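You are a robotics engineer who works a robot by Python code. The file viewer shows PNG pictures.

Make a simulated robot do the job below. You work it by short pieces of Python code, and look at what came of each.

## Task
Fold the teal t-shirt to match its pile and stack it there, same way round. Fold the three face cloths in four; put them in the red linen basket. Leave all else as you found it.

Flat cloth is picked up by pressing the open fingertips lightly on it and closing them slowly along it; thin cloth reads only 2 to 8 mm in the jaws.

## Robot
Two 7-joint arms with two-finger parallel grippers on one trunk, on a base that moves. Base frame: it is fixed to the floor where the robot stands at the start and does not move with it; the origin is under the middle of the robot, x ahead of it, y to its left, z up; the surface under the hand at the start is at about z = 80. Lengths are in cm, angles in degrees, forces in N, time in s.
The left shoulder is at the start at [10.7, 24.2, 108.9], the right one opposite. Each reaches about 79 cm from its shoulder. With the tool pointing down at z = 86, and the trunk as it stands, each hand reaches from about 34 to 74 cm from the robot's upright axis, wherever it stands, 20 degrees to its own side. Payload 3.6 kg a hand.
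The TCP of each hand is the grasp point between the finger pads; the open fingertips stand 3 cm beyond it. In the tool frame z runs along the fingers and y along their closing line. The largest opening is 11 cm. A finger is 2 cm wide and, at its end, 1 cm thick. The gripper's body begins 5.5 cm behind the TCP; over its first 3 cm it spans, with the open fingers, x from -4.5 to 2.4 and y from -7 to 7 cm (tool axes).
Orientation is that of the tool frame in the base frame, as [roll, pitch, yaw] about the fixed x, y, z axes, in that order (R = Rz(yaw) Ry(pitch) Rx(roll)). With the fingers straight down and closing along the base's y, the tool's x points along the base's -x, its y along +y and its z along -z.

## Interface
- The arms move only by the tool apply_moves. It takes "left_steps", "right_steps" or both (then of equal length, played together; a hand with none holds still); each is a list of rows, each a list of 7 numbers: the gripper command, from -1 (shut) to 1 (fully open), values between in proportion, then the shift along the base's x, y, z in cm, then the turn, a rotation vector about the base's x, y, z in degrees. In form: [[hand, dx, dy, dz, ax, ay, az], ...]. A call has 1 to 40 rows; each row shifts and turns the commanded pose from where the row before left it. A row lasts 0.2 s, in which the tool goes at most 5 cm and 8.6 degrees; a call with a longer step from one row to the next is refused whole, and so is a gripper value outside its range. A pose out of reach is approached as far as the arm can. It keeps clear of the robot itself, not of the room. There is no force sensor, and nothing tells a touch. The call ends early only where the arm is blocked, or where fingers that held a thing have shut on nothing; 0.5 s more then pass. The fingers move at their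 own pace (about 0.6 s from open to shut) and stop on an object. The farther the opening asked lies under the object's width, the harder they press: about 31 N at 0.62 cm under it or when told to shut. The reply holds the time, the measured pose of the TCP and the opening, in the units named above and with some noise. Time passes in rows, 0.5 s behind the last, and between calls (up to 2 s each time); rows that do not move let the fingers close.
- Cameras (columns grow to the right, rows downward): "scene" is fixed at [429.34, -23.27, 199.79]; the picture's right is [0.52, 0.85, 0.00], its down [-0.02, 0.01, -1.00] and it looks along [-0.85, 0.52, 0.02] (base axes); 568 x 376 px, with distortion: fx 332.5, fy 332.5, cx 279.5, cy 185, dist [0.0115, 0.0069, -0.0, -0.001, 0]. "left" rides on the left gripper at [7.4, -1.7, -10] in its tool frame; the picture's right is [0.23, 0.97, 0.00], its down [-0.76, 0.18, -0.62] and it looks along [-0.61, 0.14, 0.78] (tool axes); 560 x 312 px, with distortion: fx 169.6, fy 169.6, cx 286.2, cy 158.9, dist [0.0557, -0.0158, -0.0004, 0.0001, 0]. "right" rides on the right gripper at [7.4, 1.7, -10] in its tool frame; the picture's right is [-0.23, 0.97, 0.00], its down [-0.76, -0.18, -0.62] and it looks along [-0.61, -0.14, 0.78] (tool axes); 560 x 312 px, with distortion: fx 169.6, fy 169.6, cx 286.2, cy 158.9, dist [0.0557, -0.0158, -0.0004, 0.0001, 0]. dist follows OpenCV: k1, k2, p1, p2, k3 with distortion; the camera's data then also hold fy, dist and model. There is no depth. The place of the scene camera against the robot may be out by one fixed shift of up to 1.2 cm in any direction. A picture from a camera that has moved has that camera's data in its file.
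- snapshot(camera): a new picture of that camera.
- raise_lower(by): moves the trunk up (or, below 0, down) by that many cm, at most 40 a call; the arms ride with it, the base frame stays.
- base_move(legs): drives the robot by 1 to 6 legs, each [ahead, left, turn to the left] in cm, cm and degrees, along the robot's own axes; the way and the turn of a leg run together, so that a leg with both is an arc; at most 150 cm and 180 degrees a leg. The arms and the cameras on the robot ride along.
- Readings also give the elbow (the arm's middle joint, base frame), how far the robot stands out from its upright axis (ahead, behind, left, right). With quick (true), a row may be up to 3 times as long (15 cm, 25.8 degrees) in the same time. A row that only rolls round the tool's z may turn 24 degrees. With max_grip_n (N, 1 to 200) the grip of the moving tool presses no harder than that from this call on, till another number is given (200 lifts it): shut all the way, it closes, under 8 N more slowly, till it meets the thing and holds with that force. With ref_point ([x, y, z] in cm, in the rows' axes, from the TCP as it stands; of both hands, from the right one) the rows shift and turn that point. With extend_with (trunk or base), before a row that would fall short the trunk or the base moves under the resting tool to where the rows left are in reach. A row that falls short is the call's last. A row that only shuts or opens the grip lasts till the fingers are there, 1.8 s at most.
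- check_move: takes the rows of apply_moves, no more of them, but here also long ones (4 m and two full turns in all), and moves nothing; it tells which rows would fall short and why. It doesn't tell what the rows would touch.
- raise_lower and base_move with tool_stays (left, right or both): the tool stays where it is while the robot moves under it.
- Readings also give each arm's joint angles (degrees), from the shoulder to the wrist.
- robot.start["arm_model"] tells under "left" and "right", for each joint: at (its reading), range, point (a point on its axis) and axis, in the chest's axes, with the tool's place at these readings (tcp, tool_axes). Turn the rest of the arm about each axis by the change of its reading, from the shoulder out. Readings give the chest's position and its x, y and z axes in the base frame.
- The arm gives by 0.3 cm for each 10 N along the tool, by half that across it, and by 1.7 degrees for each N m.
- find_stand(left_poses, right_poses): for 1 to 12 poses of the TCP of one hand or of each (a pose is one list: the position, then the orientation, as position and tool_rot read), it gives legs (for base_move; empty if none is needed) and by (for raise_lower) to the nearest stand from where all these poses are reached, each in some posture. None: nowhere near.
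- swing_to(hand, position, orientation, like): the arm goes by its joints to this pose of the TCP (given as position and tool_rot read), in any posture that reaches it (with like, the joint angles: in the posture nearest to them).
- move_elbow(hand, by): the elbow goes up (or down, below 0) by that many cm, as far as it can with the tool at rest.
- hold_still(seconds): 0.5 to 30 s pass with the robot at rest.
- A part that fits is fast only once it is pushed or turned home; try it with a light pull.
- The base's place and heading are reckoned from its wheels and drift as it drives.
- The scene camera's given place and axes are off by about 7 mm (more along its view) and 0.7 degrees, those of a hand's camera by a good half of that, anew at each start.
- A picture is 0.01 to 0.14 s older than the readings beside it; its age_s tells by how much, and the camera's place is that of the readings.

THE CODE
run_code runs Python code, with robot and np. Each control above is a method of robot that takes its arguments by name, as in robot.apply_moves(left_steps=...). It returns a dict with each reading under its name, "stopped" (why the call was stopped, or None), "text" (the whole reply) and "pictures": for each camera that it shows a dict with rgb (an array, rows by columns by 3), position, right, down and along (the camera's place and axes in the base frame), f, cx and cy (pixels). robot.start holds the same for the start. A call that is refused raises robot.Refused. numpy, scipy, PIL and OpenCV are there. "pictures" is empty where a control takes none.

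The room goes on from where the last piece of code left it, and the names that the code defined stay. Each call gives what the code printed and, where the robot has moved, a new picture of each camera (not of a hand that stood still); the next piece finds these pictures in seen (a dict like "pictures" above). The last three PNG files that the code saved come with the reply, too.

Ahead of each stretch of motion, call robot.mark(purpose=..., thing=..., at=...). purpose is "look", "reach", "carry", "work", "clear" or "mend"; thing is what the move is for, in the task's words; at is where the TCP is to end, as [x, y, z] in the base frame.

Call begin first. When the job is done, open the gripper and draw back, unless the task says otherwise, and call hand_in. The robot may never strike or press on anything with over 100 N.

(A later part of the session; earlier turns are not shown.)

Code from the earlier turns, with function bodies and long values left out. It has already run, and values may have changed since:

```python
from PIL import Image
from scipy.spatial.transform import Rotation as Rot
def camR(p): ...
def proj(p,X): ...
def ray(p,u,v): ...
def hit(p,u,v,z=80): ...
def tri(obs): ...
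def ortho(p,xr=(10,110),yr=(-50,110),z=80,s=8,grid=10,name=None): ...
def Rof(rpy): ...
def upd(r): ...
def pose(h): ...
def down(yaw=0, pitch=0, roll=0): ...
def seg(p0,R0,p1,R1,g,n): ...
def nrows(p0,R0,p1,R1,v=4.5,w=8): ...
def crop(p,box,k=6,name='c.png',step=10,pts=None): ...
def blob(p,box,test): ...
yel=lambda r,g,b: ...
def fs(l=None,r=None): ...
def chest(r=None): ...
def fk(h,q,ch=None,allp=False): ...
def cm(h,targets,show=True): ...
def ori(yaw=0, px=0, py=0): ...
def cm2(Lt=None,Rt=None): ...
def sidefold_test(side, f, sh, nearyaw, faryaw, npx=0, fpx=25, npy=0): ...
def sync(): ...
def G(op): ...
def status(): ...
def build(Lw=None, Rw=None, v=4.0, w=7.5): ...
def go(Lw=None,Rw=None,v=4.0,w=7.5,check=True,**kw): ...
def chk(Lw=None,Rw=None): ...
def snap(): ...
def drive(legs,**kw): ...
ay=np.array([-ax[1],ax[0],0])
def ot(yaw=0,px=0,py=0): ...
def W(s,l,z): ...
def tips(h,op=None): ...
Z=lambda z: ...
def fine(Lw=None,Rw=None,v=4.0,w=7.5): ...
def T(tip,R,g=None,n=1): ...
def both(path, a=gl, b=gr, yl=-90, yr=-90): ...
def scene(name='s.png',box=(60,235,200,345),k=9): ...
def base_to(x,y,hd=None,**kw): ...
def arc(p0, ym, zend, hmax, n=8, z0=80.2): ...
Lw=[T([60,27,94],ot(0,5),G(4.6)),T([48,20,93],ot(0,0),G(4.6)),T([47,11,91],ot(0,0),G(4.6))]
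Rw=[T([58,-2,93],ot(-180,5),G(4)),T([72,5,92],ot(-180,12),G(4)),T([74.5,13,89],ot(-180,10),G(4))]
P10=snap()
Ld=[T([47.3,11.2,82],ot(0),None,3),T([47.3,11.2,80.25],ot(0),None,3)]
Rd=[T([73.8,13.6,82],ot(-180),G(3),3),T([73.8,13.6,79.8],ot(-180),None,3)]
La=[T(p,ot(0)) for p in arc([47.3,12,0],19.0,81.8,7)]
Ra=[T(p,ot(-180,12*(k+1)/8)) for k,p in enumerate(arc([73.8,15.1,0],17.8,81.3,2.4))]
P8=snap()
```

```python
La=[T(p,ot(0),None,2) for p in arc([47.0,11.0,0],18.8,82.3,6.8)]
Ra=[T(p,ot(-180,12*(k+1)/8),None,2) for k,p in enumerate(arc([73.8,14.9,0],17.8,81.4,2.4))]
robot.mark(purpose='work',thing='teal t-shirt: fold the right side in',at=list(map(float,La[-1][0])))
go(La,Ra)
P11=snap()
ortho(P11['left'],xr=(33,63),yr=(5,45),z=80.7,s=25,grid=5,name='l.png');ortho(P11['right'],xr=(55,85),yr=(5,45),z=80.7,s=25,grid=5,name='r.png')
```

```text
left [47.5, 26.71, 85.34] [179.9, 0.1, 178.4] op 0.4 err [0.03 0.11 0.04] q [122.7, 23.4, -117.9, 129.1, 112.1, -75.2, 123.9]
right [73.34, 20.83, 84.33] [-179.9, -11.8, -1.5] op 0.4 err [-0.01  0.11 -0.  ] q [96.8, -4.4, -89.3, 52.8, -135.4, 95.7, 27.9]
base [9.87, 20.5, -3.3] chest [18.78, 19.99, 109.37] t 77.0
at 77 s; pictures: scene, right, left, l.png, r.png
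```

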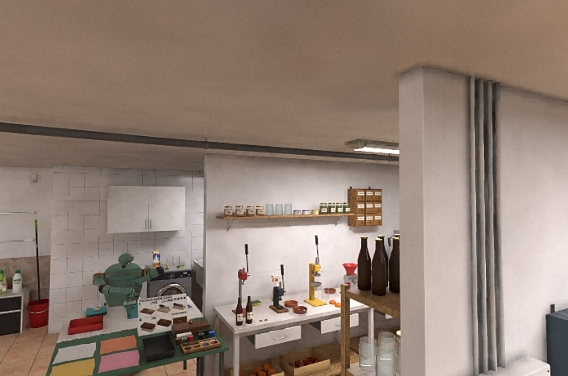

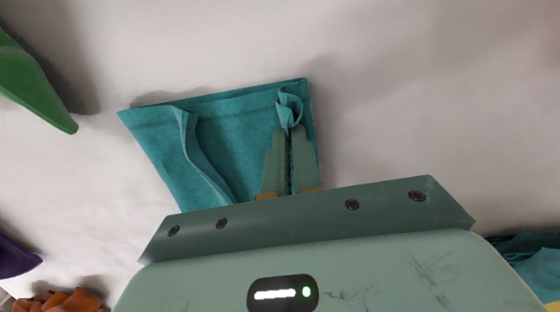

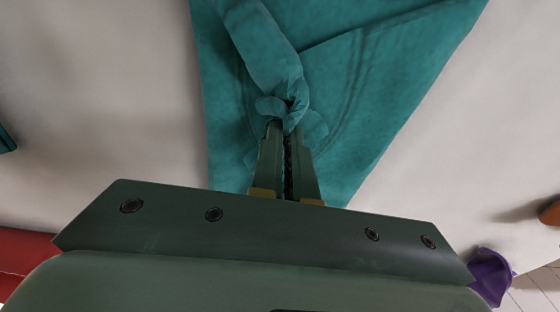

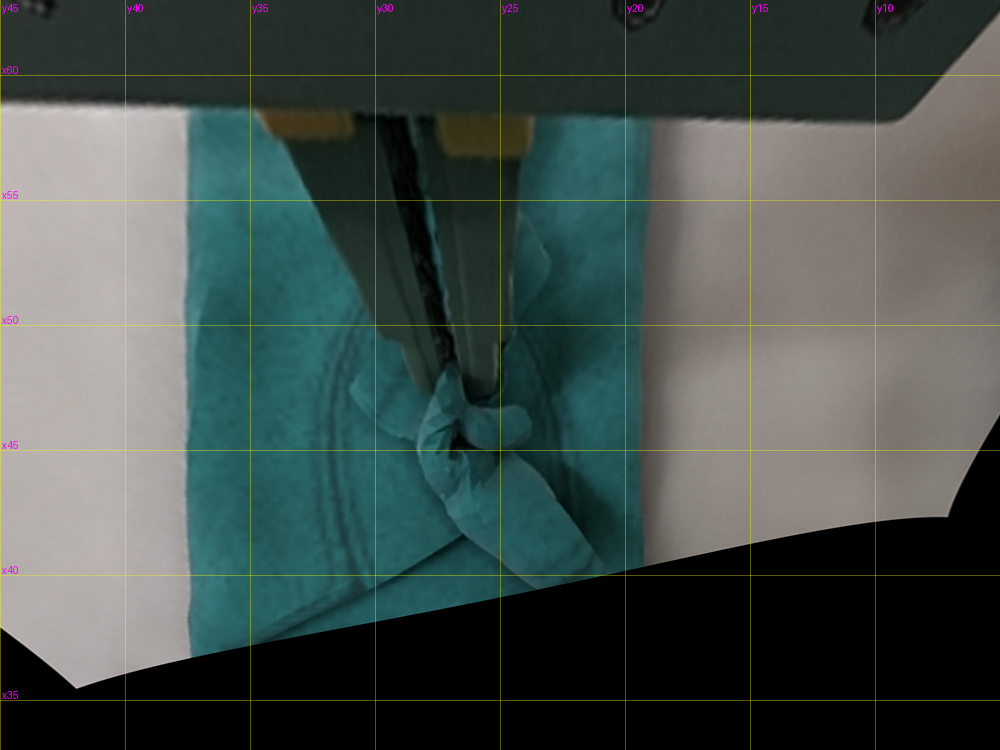

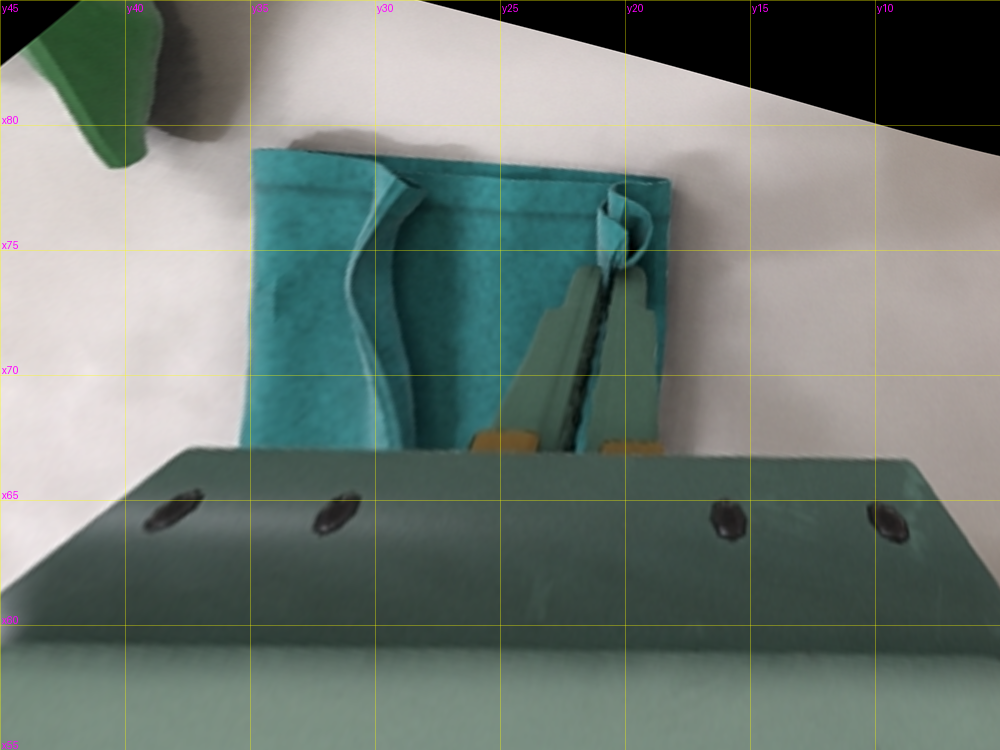

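```python
robot.mark(purpose='clear',thing='teal t-shirt: right side',at=[46,38,98])
Lw=[T([47.5,27.6,81.6],ot(0),None,2),T([47.5,28.9,81.6],ot(0),G(2.8),3),T([47.5,30.3,82.3],ot(0),G(3),2),T([47.5,31.3,86],ot(0),G(3.5),2),T([45,40,97],ot(-30,0,0),G(4))]
Rw=[T([74,20.8,81.1],ot(-180,12),None,2),T([74,22.1,81.1],ot(-180,12),G(2.8),3),T([74,23.8,81.4],ot(-180,12),G(3),2),T([74,24.2,86],ot(-180,12),G(3.5),2),T([66,20,99],ot(-195,10),G(4))]
go(Lw,Rw)
P11=snap()
ortho(P11['left'],xr=(30,85),yr=(0,50),z=80.7,s=18,grid=5,name='l.png');ortho(P11['right'],xr=(30,85),yr=(0,50),z=80.7,s=18,grid=5,name='r.png')
```

```text
left [45.01, 40.12, 100.01] [-179.7, -0.1, 148.3] op 4.03 err [0.01 0.12 0.01] q [147.6, 57.8, -111.6, 141.3, 147.6, -100.2, 79.9]
right [65.46, 20.14, 101.9] [-177.4, -9.6, -16.9] op 4.1 err [-0.02  0.12 -0.05] q [115.4, 4.5, -83.3, 76.7, -130.7, 119.2, 45.4]
base [9.87, 20.5, -3.3] chest [18.77, 20.01, 109.29] t 80.5
at 80 s; pictures: scene, right, left, l.png, r.png
```

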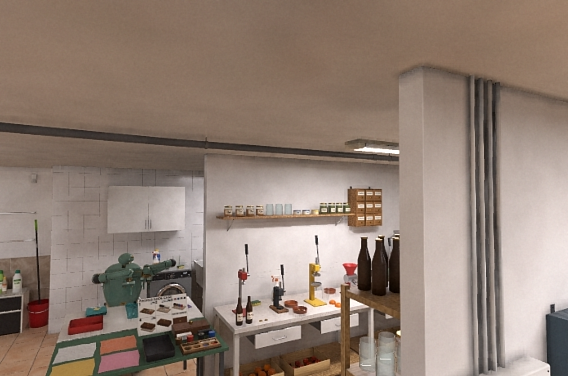

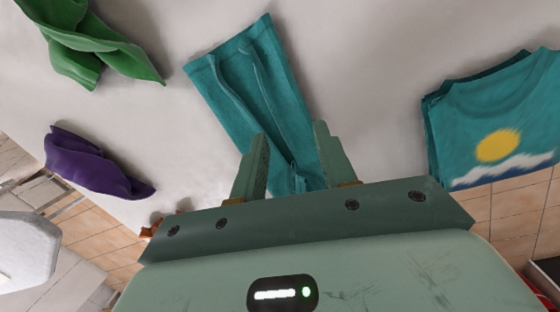

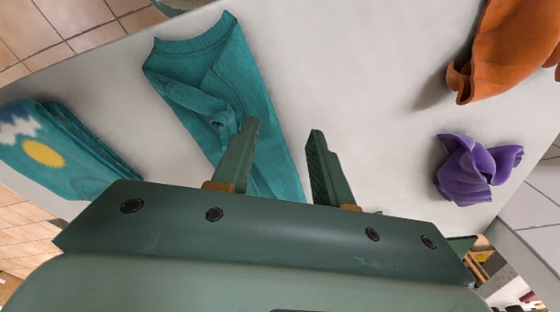

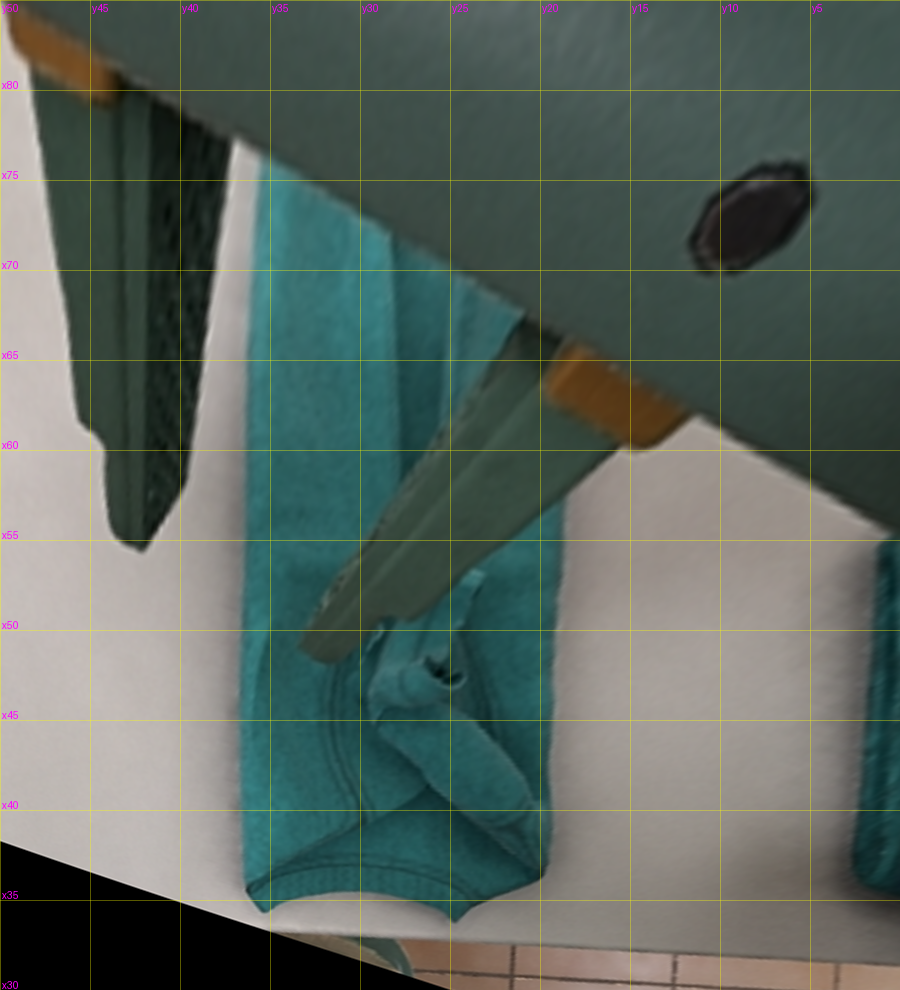

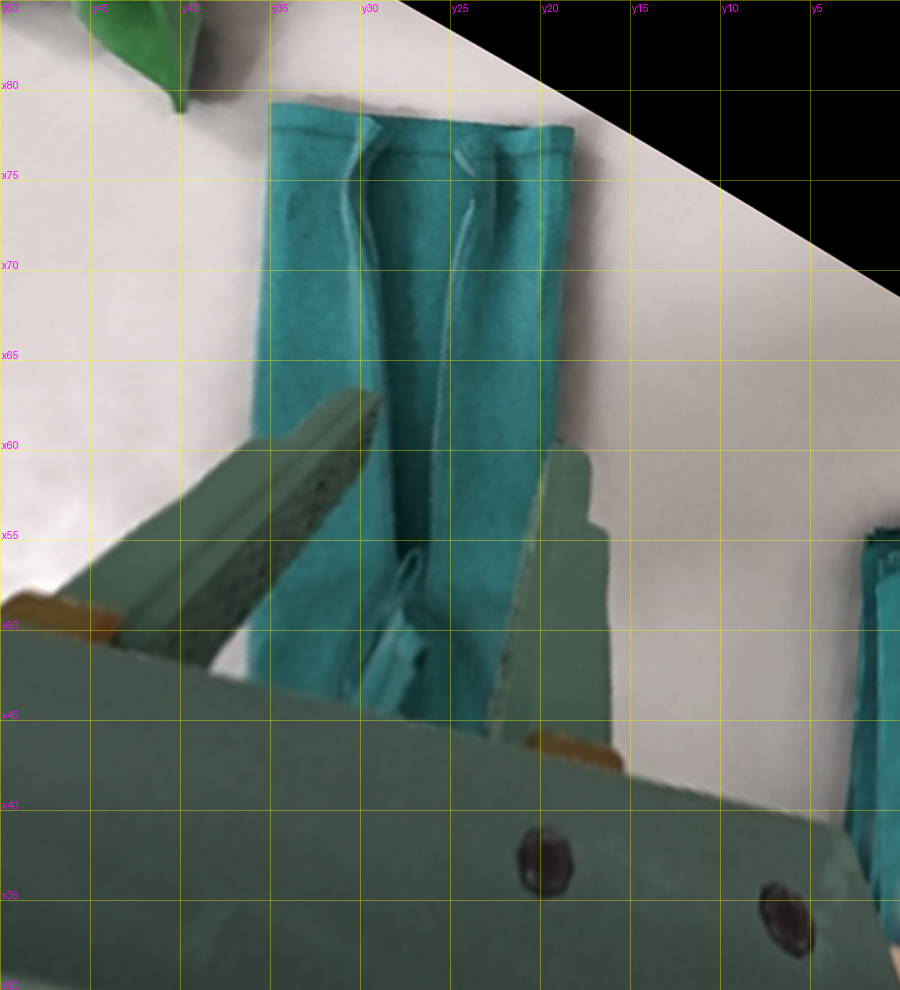

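```python
crop(P11['left'],(135,5,285,165),k=7,name='l.png');crop(P11['right'],(260,130,340,205),k=12,name='r.png')
sc=scene(box=(90,295,150,335),k=20)
```

```text
at 80 s; pictures: l.png, r.png, s.png
```

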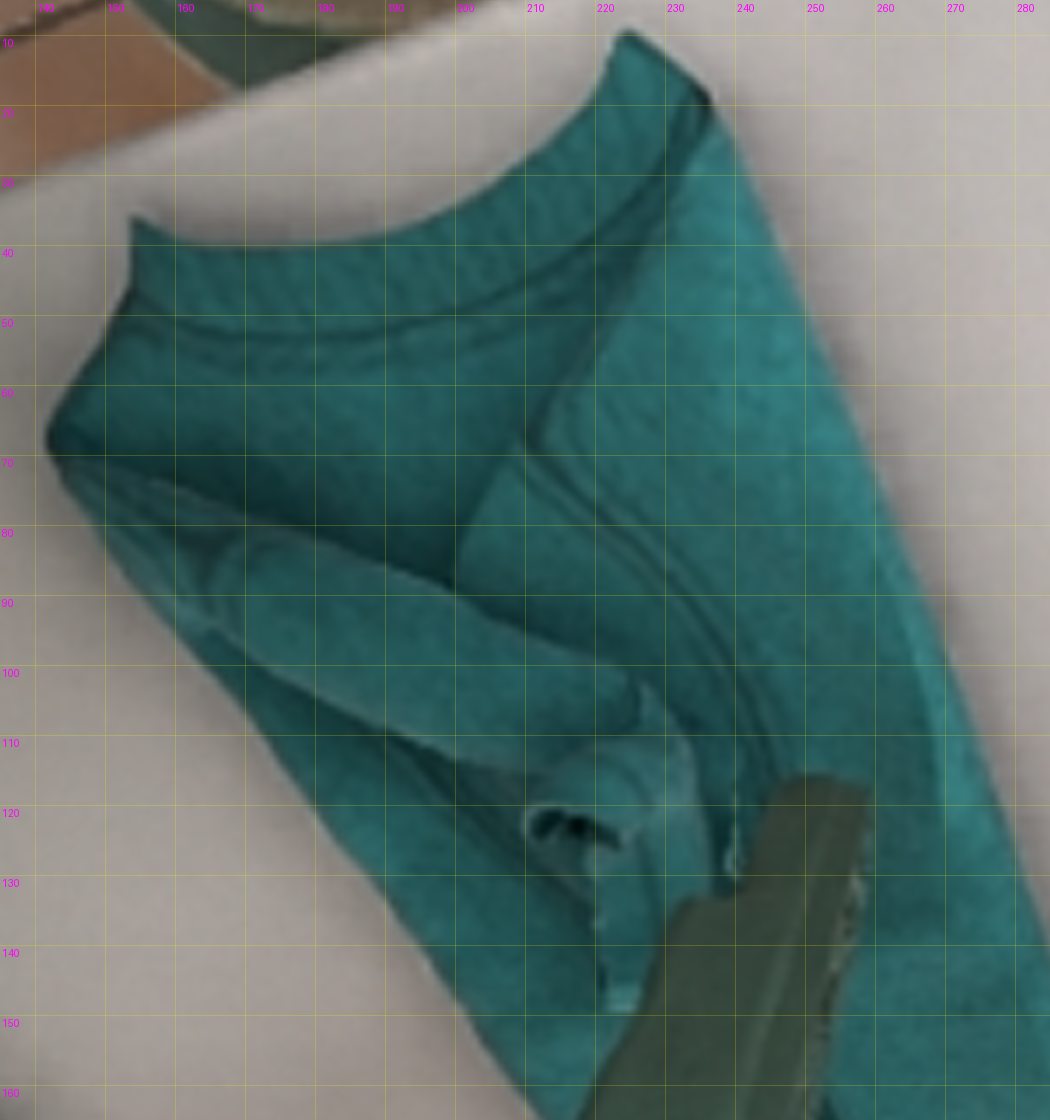

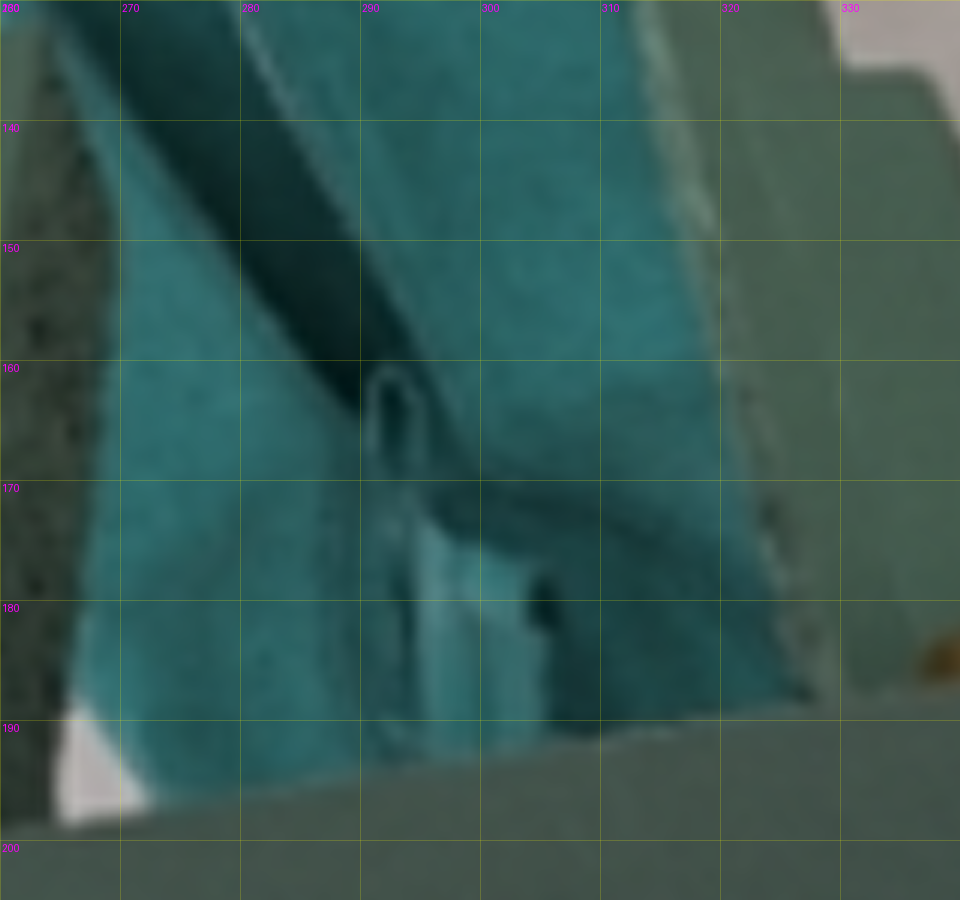

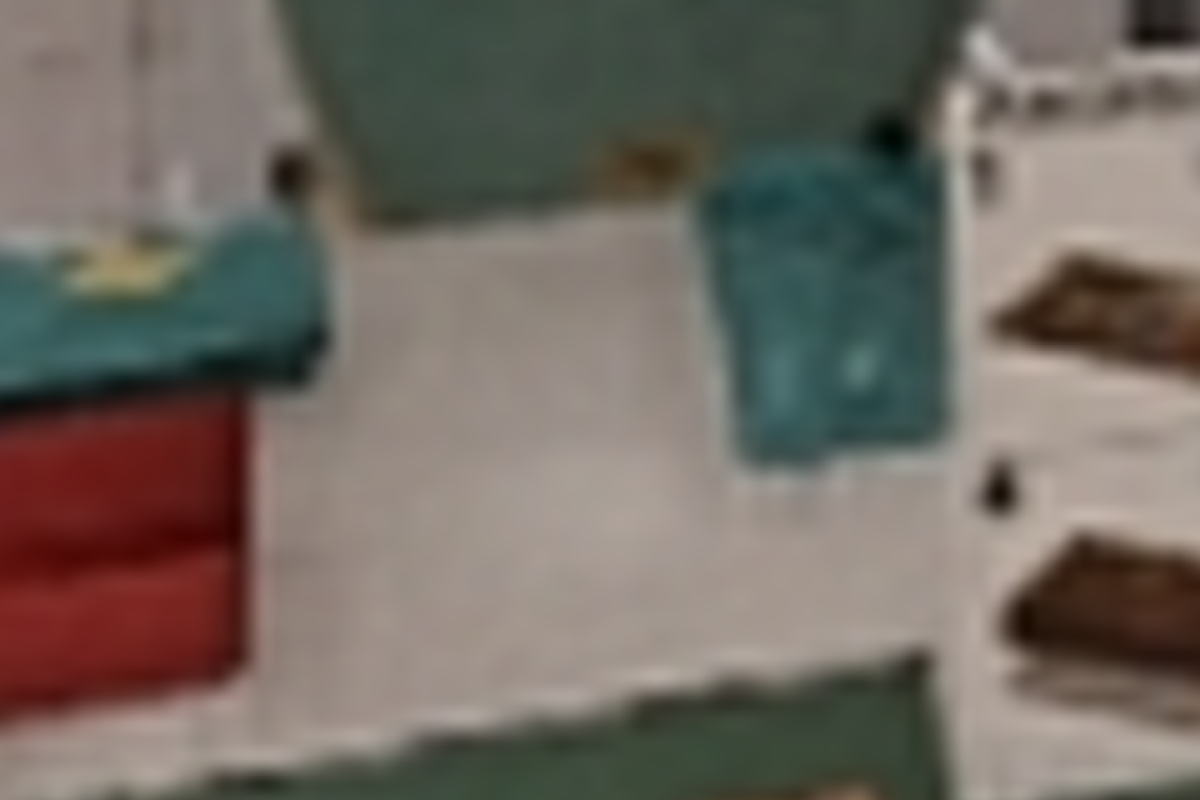

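```python
def spread(anchor,yaw,d,ops,phis,n=3):
    # anchor: inner edge of the holding fingertip; d: unit direction of the sweep
    d=np.array([d[0],d[1],0.]); out=[]
    for op,ph in zip(ops,phis):
        R=Rot.from_rotvec(np.cross(d,[0,0,1.])*np.radians(ph))*ot(yaw)
        e=d*np.cos(np.radians(ph))+Z(np.sin(np.radians(ph)))
        out.append(T(np.array(anchor)+e*op/2+Z(0.5*np.sin(np.radians(ph))),R,G(op),n))
    return out
sp=spread([47.7,21.9,80.25],0,ay,[1.3,4,7,10.5],[10,9,7,4.5])
print(sp[0][1].apply([0,0,1]))
pre=(sp[0][0]+Z(5),sp[0][1],sp[0][2],1)
Rw=[T([68,6,99],ot(-215,8),G(4)),T([64,4,99],ot(-225,5),G(4))]
robot.mark(purpose='work',thing='teal t-shirt: smooth the sleeve',at=list(map(float,sp[-1][0])))
go([pre,sp[0]],Rw)
go(sp[1:])
P12=snap()
```

```text
[ 0.01  0.17 -0.98]
left [47.73, 22.07, 83.62] [170.1, 0.4, 178.4] op 1.3 err [0.02 0.05 0.22] q [125.8, 4.4, -121.8, 117.0, 121.7, -75.5, 125.4]
right [63.74, 4.09, 101.92] [-176.1, -3.6, -46.6] op 4.1 err [ 0.    0.08 -0.07] q [113.6, 30.8, -80.8, 94.4, -129.6, 125.5, 63.5]
base [9.87, 20.5, -3.3] chest [18.79, 20.01, 109.22] t 82.7
left [48.03, 26.86, 83.81] [176.1, 0.0, 178.5] op 10.55 err [ 0.02 -0.03  0.12] q [126.1, 17.8, -123.8, 126.3, 113.1, -71.1, 122.4]
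right [63.71, 4.12, 101.96] [-176.2, -3.5, -46.6] op 4.1 err [-0.03  0.11 -0.03] q [113.7, 30.7, -80.8, 94.4, -129.5, 125.7, 63.4]
base [9.87, 20.5, -3.3] chest [18.81, 20.0, 109.2] t 84.8
at 85 s; pictures: scene, right, left
```

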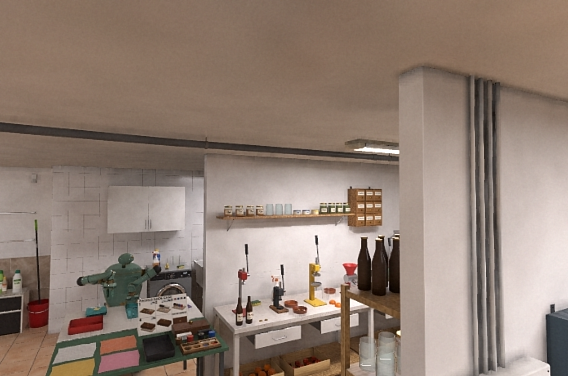

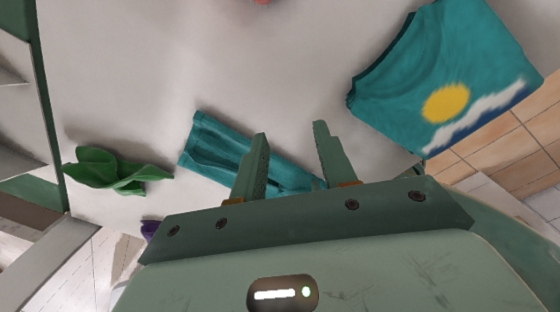

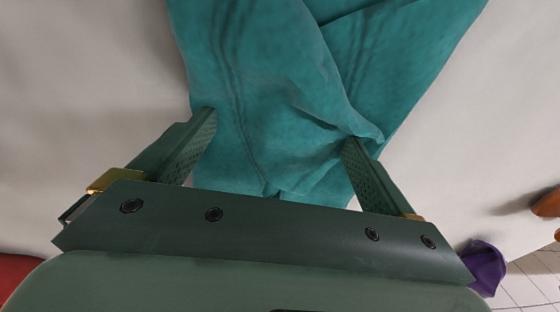

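```python
robot.mark(purpose='reach',thing='teal t-shirt: shoulders',at=[37.5,34.3,91])
go([T([48,27.5,85],ot(0,0,3),G(10),2),T([47,29,92],ot(-20,0,0),G(7))],[T([62,5,98],ot(-232,4),G(4)),T([58,6,97],ot(-245,2),G(4))],v=4.5,w=8.4)
base_to(2.5,26.0)
Lw=[T([37.5,34.3,88.5],ot(-90),G(3.6))];Rw=[T([37.8,21.7,88.5],ot(-270),G(3.6))]
print(fine(Lw,Rw,4.5,8.4))
go(Lw,Rw,v=4.5,w=8.4)
P12=snap()
ortho(P12['left'],xr=(28,85),yr=(5,45),z=80.5,s=20,grid=5,name='l.png');ortho(P12['right'],xr=(28,85),yr=(10,50),z=80.5,s=20,grid=5,name='r.png')
```

```text
left [47.0, 29.07, 95.07] [180.0, 0.0, 158.1] op 6.95 err [0.   0.07 0.07] q [138.3, 30.9, -112.5, 132.6, 133.3, -81.4, 96.6]
right [57.96, 6.11, 99.9] [-178.3, -0.9, -66.7] op 4.1 err [ 0.06  0.11 -0.1 ] q [107.1, 31.2, -74.7, 106.5, -133.3, 132.6, 90.9]
base [9.87, 20.5, -3.3] chest [18.82, 20.0, 109.24] t 86.3
left [39.56, 34.59, 95.06] [180.0, 0.1, 158.3] op 6.95 err [0. 0. 0.] q [138.3, 31.1, -112.6, 132.6, 133.2, -81.3, 96.6]
right [50.48, 11.57, 99.99] [-178.3, -0.9, -66.5] op 4.1 err [0. 0. 0.] q [107.2, 31.3, -74.7, 106.6, -133.2, 132.6, 90.8]
base [2.21, 25.6, -3.0] chest [11.32, 25.41, 109.23] t 87.7
every row is in reach
left [37.52, 34.27, 91.46] [-179.8, 0.0, 88.4] op 3.64 err [ 0.02 -0.03 -0.04] q [121.9, 32.2, -103.0, 136.8, 125.4, -91.8, 40.8]
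right [37.82, 21.67, 91.51] [179.8, 0.1, -91.8] op 3.78 err [ 0.02 -0.03  0.01] q [92.7, 15.5, -76.4, 124.8, -141.6, 132.2, 147.8]
base [2.2, 25.6, -3.0] chest [11.37, 25.37, 109.23] t 90.1
at 90 s; pictures: scene, right, left, l.png, r.png
```

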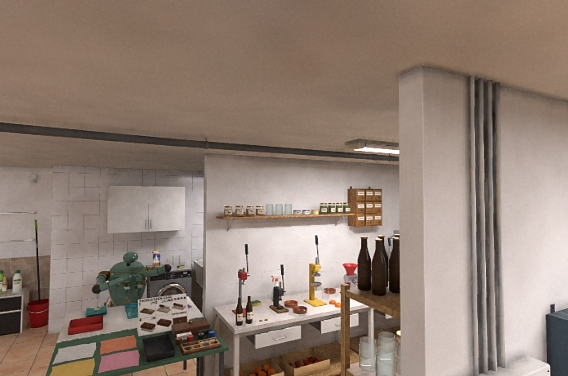

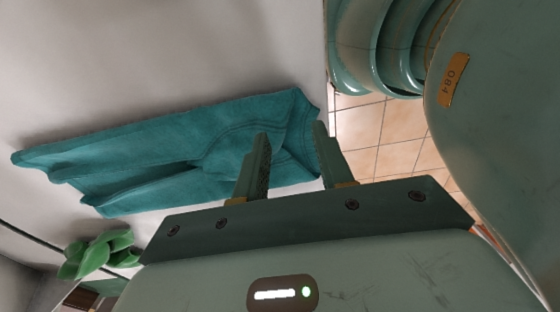

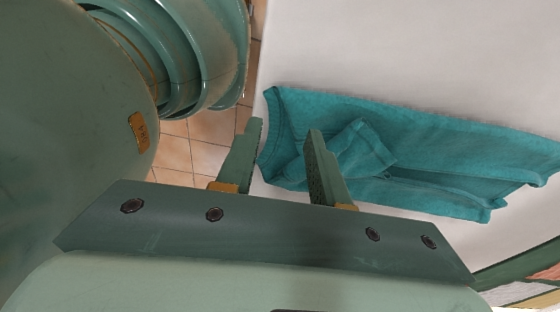

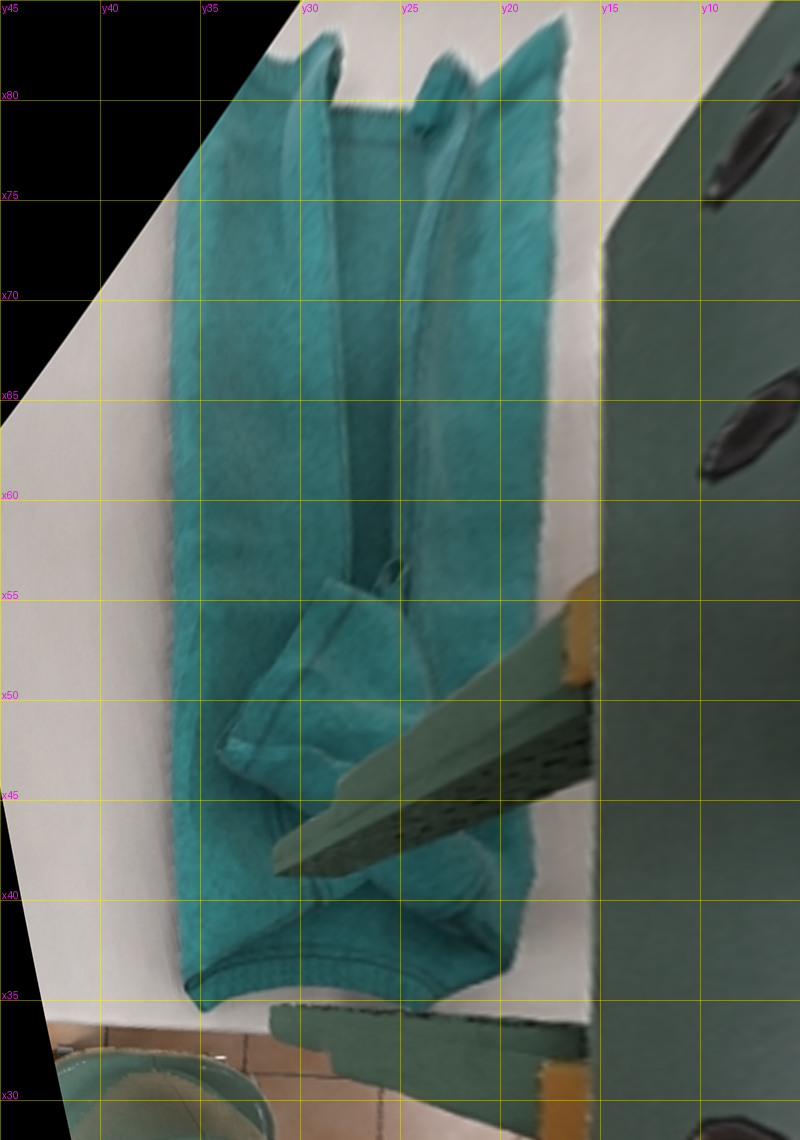

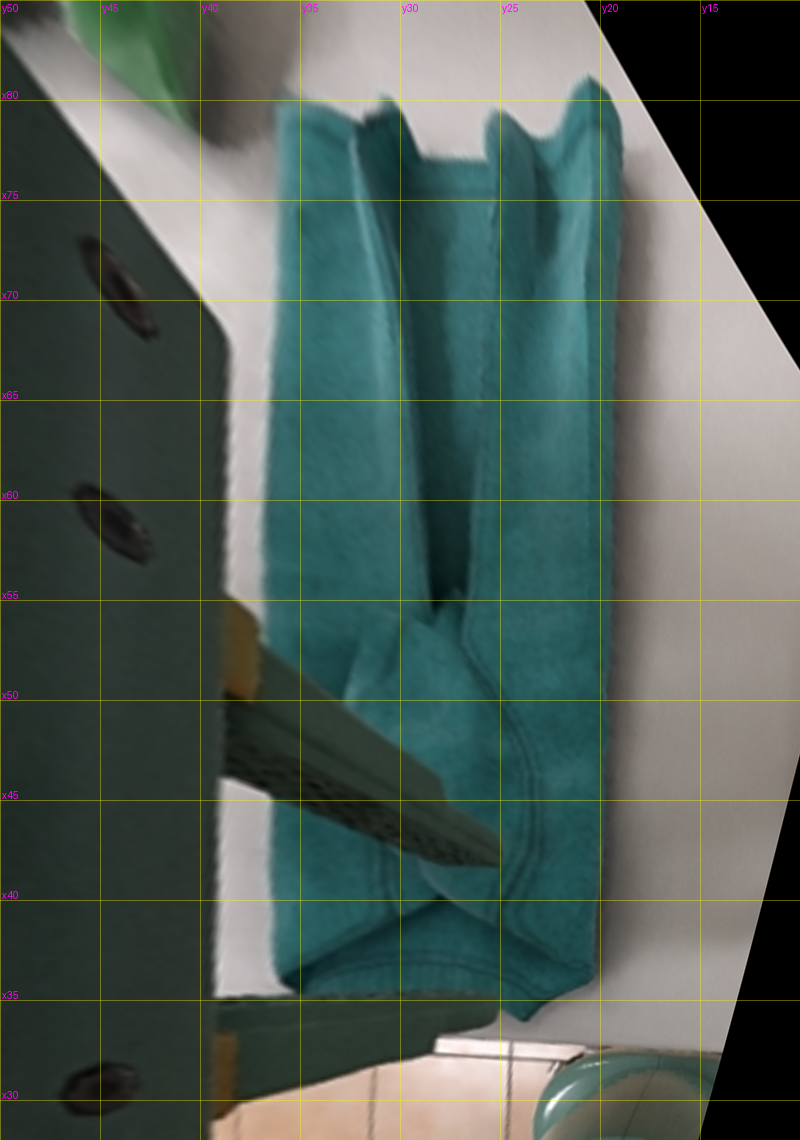

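```python
Ld=[T([37.7,34.2,82],ot(-90,2),G(3.8),2),T([37.7,34.2,80.08],ot(-90,2),None,3)]
Rd=[T([38.1,22.0,82],ot(-270,2),G(3.8),2),T([38.1,22.0,79.8],ot(-270,2),None,3)]
def halfpath(p0,yaw,xe,ye,ze,h,n=10):
    out=[]
    for k in range(1,n+1):
        a=np.pi*k/n; f=(1-np.cos(a))/2
        out.append(T([p0[0]+(xe-p0[0])*f,p0[1]+(ye-p0[1])*f,p0[2]+(ze-p0[2])*k/n+h*np.sin(a)],ot(yaw,2+16*f),None,2))
    return out
La=halfpath([39,34.2,80.3],-90,73.0,33.3,82.6,12);Ra=halfpath([39.4,22,80.0],-270,72.3,21.1,82.3,12)
print(fine(Ld+La,Rd+Ra))
go(Ld,Rd)
P8=snap()
crop(P8['left'],(200,60,380,190),k=6,name='l.png');crop(P8['right'],(200,60,380,190),k=6,name='r.png')
```

```text
every row is in reach
left [37.62, 34.17, 83.31] [177.8, -0.2, 88.4] op 3.67 err [ 0.02 -0.03  0.23] q [110.1, 29.8, -110.7, 136.3, 104.7, -89.2, 45.3]
right [37.98, 21.98, 83.01] [-177.9, 0.3, -91.6] op 3.78 err [-0.02 -0.02  0.21] q [83.8, 16.8, -85.9, 123.9, -152.3, 123.3, 150.4]
base [2.2, 25.61, -3.0] chest [11.31, 25.39, 109.26] t 91.6
at 92 s; pictures: scene, right, left, l.png, r.png
```

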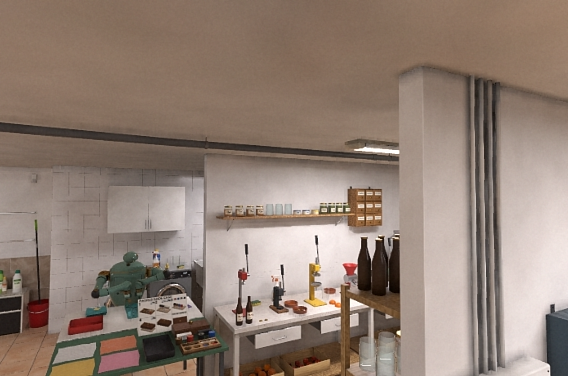

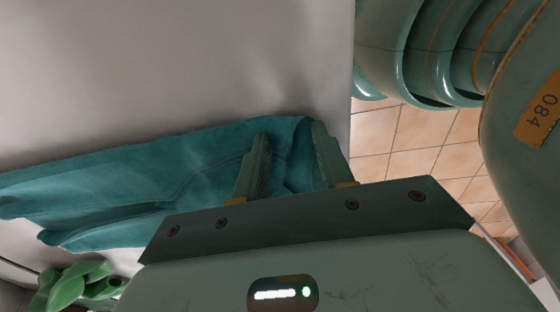

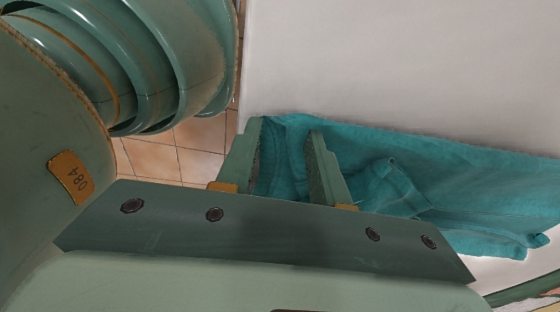

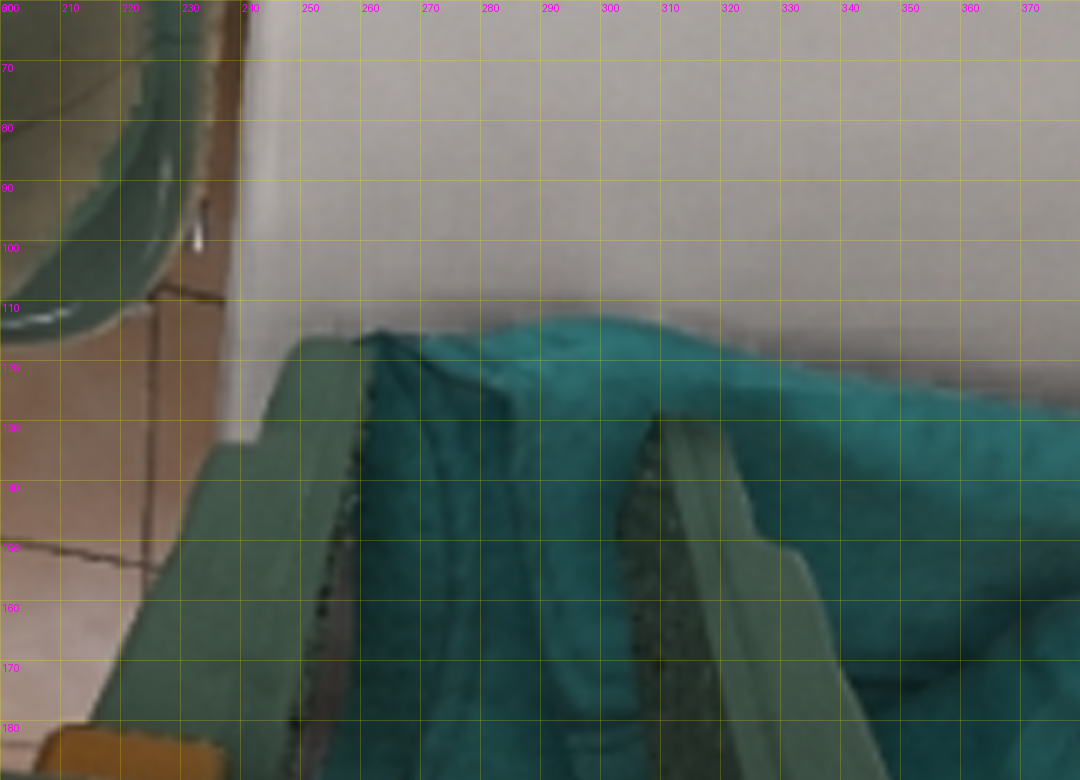

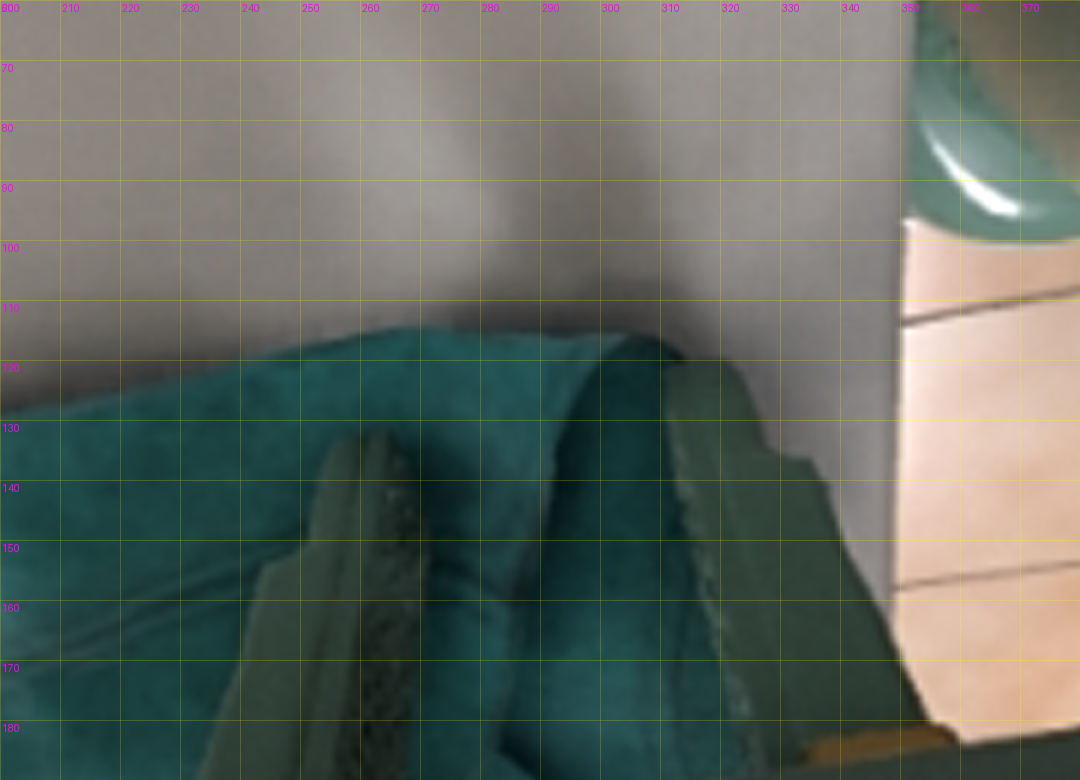

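```python
go([T([39.0,34.2,80.05],ot(-90,2),-1,11),T([39.0,34.2,80.05],ot(-90,2),-1,1)],[T([39.4,22,79.76],ot(-270,2),-1,11),T([39.4,22,79.76],ot(-270,2),-1,1)])
P8=snap()
crop(P8['left'],(200,60,380,190),k=6,name='l.png');crop(P8['right'],(200,60,380,190),k=6,name='r.png')
```

```text
left [38.8, 34.16, 83.37] [177.7, 0.0, 88.2] op 0.32 err [-0.1  -0.04  0.32] q [110.0, 30.5, -110.3, 134.3, 105.3, -89.1, 42.2]
right [39.17, 22.01, 83.09] [-177.9, 0.1, -91.6] op 0.43 err [-0.13  0.01  0.33] q [84.4, 16.8, -85.5, 121.6, -151.4, 122.7, 148.5]
base [2.2, 25.61, -3.0] chest [11.25, 25.39, 109.23] t 94.1
at 94 s; pictures: scene, right, left, l.png, r.png
```

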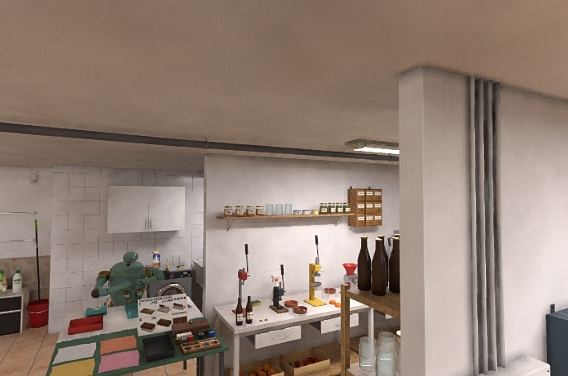

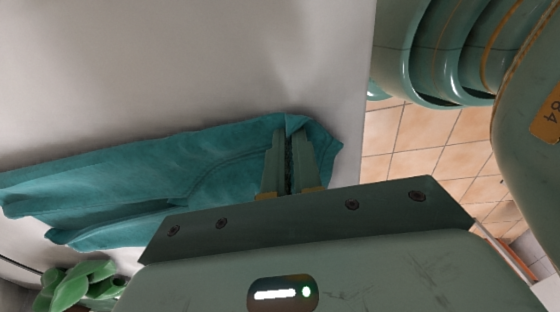

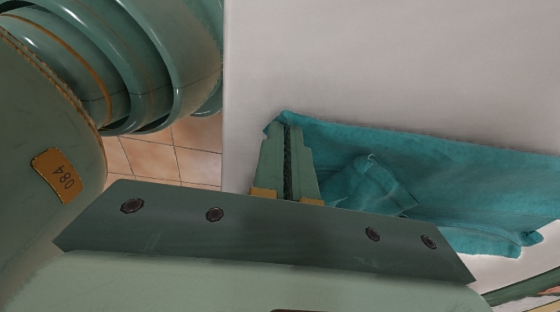

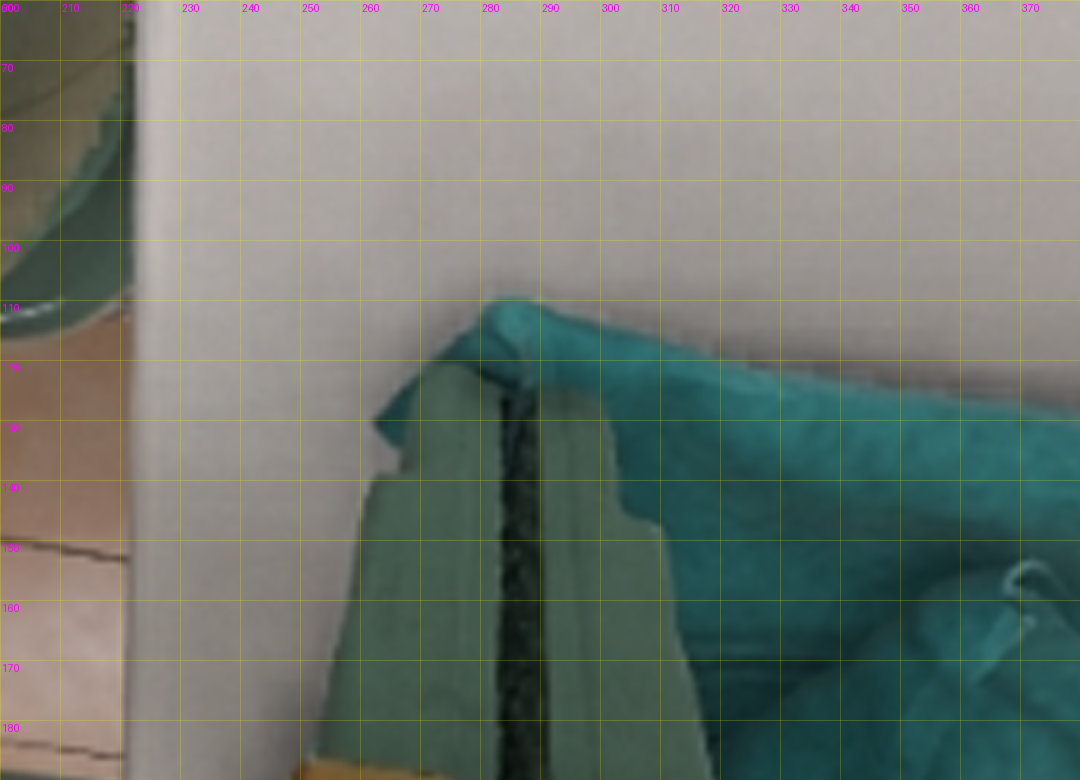

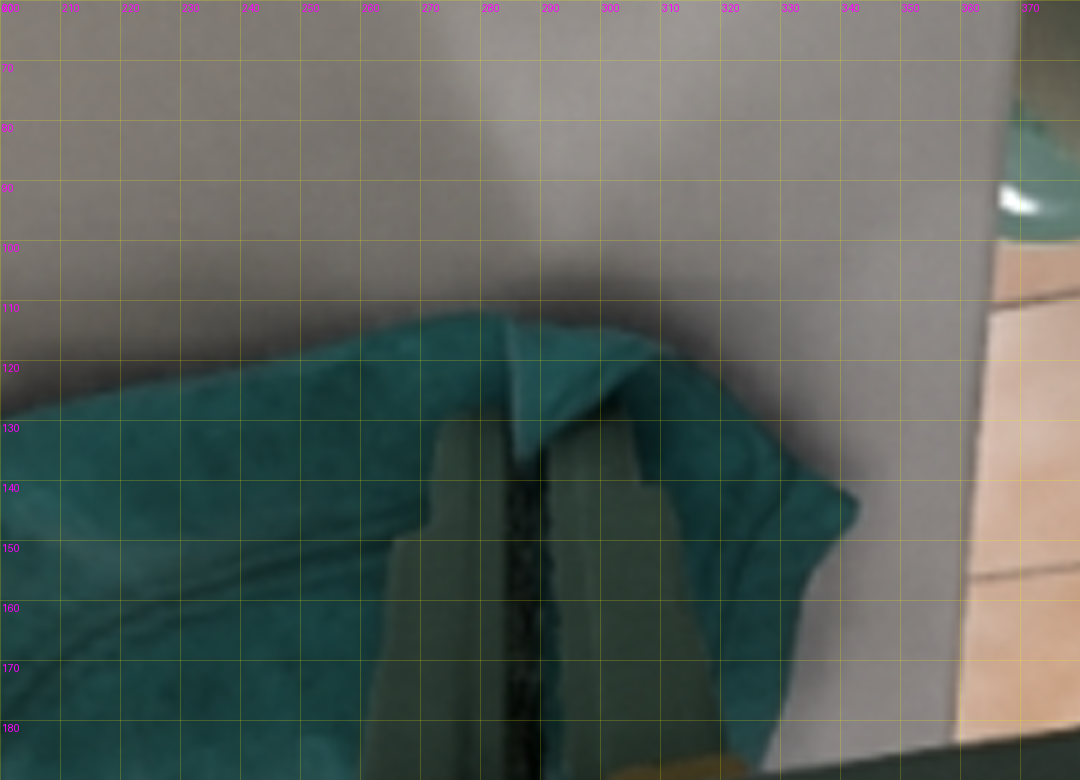

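```python
robot.mark(purpose='work',thing='teal t-shirt: fold in half',at=list(map(float,La[-1][0])))
go(La[:8],Ra[:8])
P13=snap()
Image.fromarray(P13['left']['rgb']).resize((1400,780),Image.LANCZOS).save('l.png')
Image.fromarray(P13['right']['rgb']).resize((1400,780),Image.LANCZOS).save('r.png')
```

```text
left [68.91, 33.41, 92.06] [163.6, 0.1, 88.3] op 0.29 err [ 0.01 -0.   -0.01] q [109.6, 20.4, -95.7, 74.0, 110.4, -93.6, -5.6]
right [68.33, 21.23, 91.86] [-163.8, -0.1, -91.6] op 0.25 err [0.02 0.02 0.09] q [102.1, 3.8, -82.8, 60.0, -140.9, 103.4, 111.9]
base [2.2, 25.61, -3.0] chest [11.41, 25.4, 109.13] t 97.8
at 98 s; pictures: scene, right, left, l.png, r.png
```

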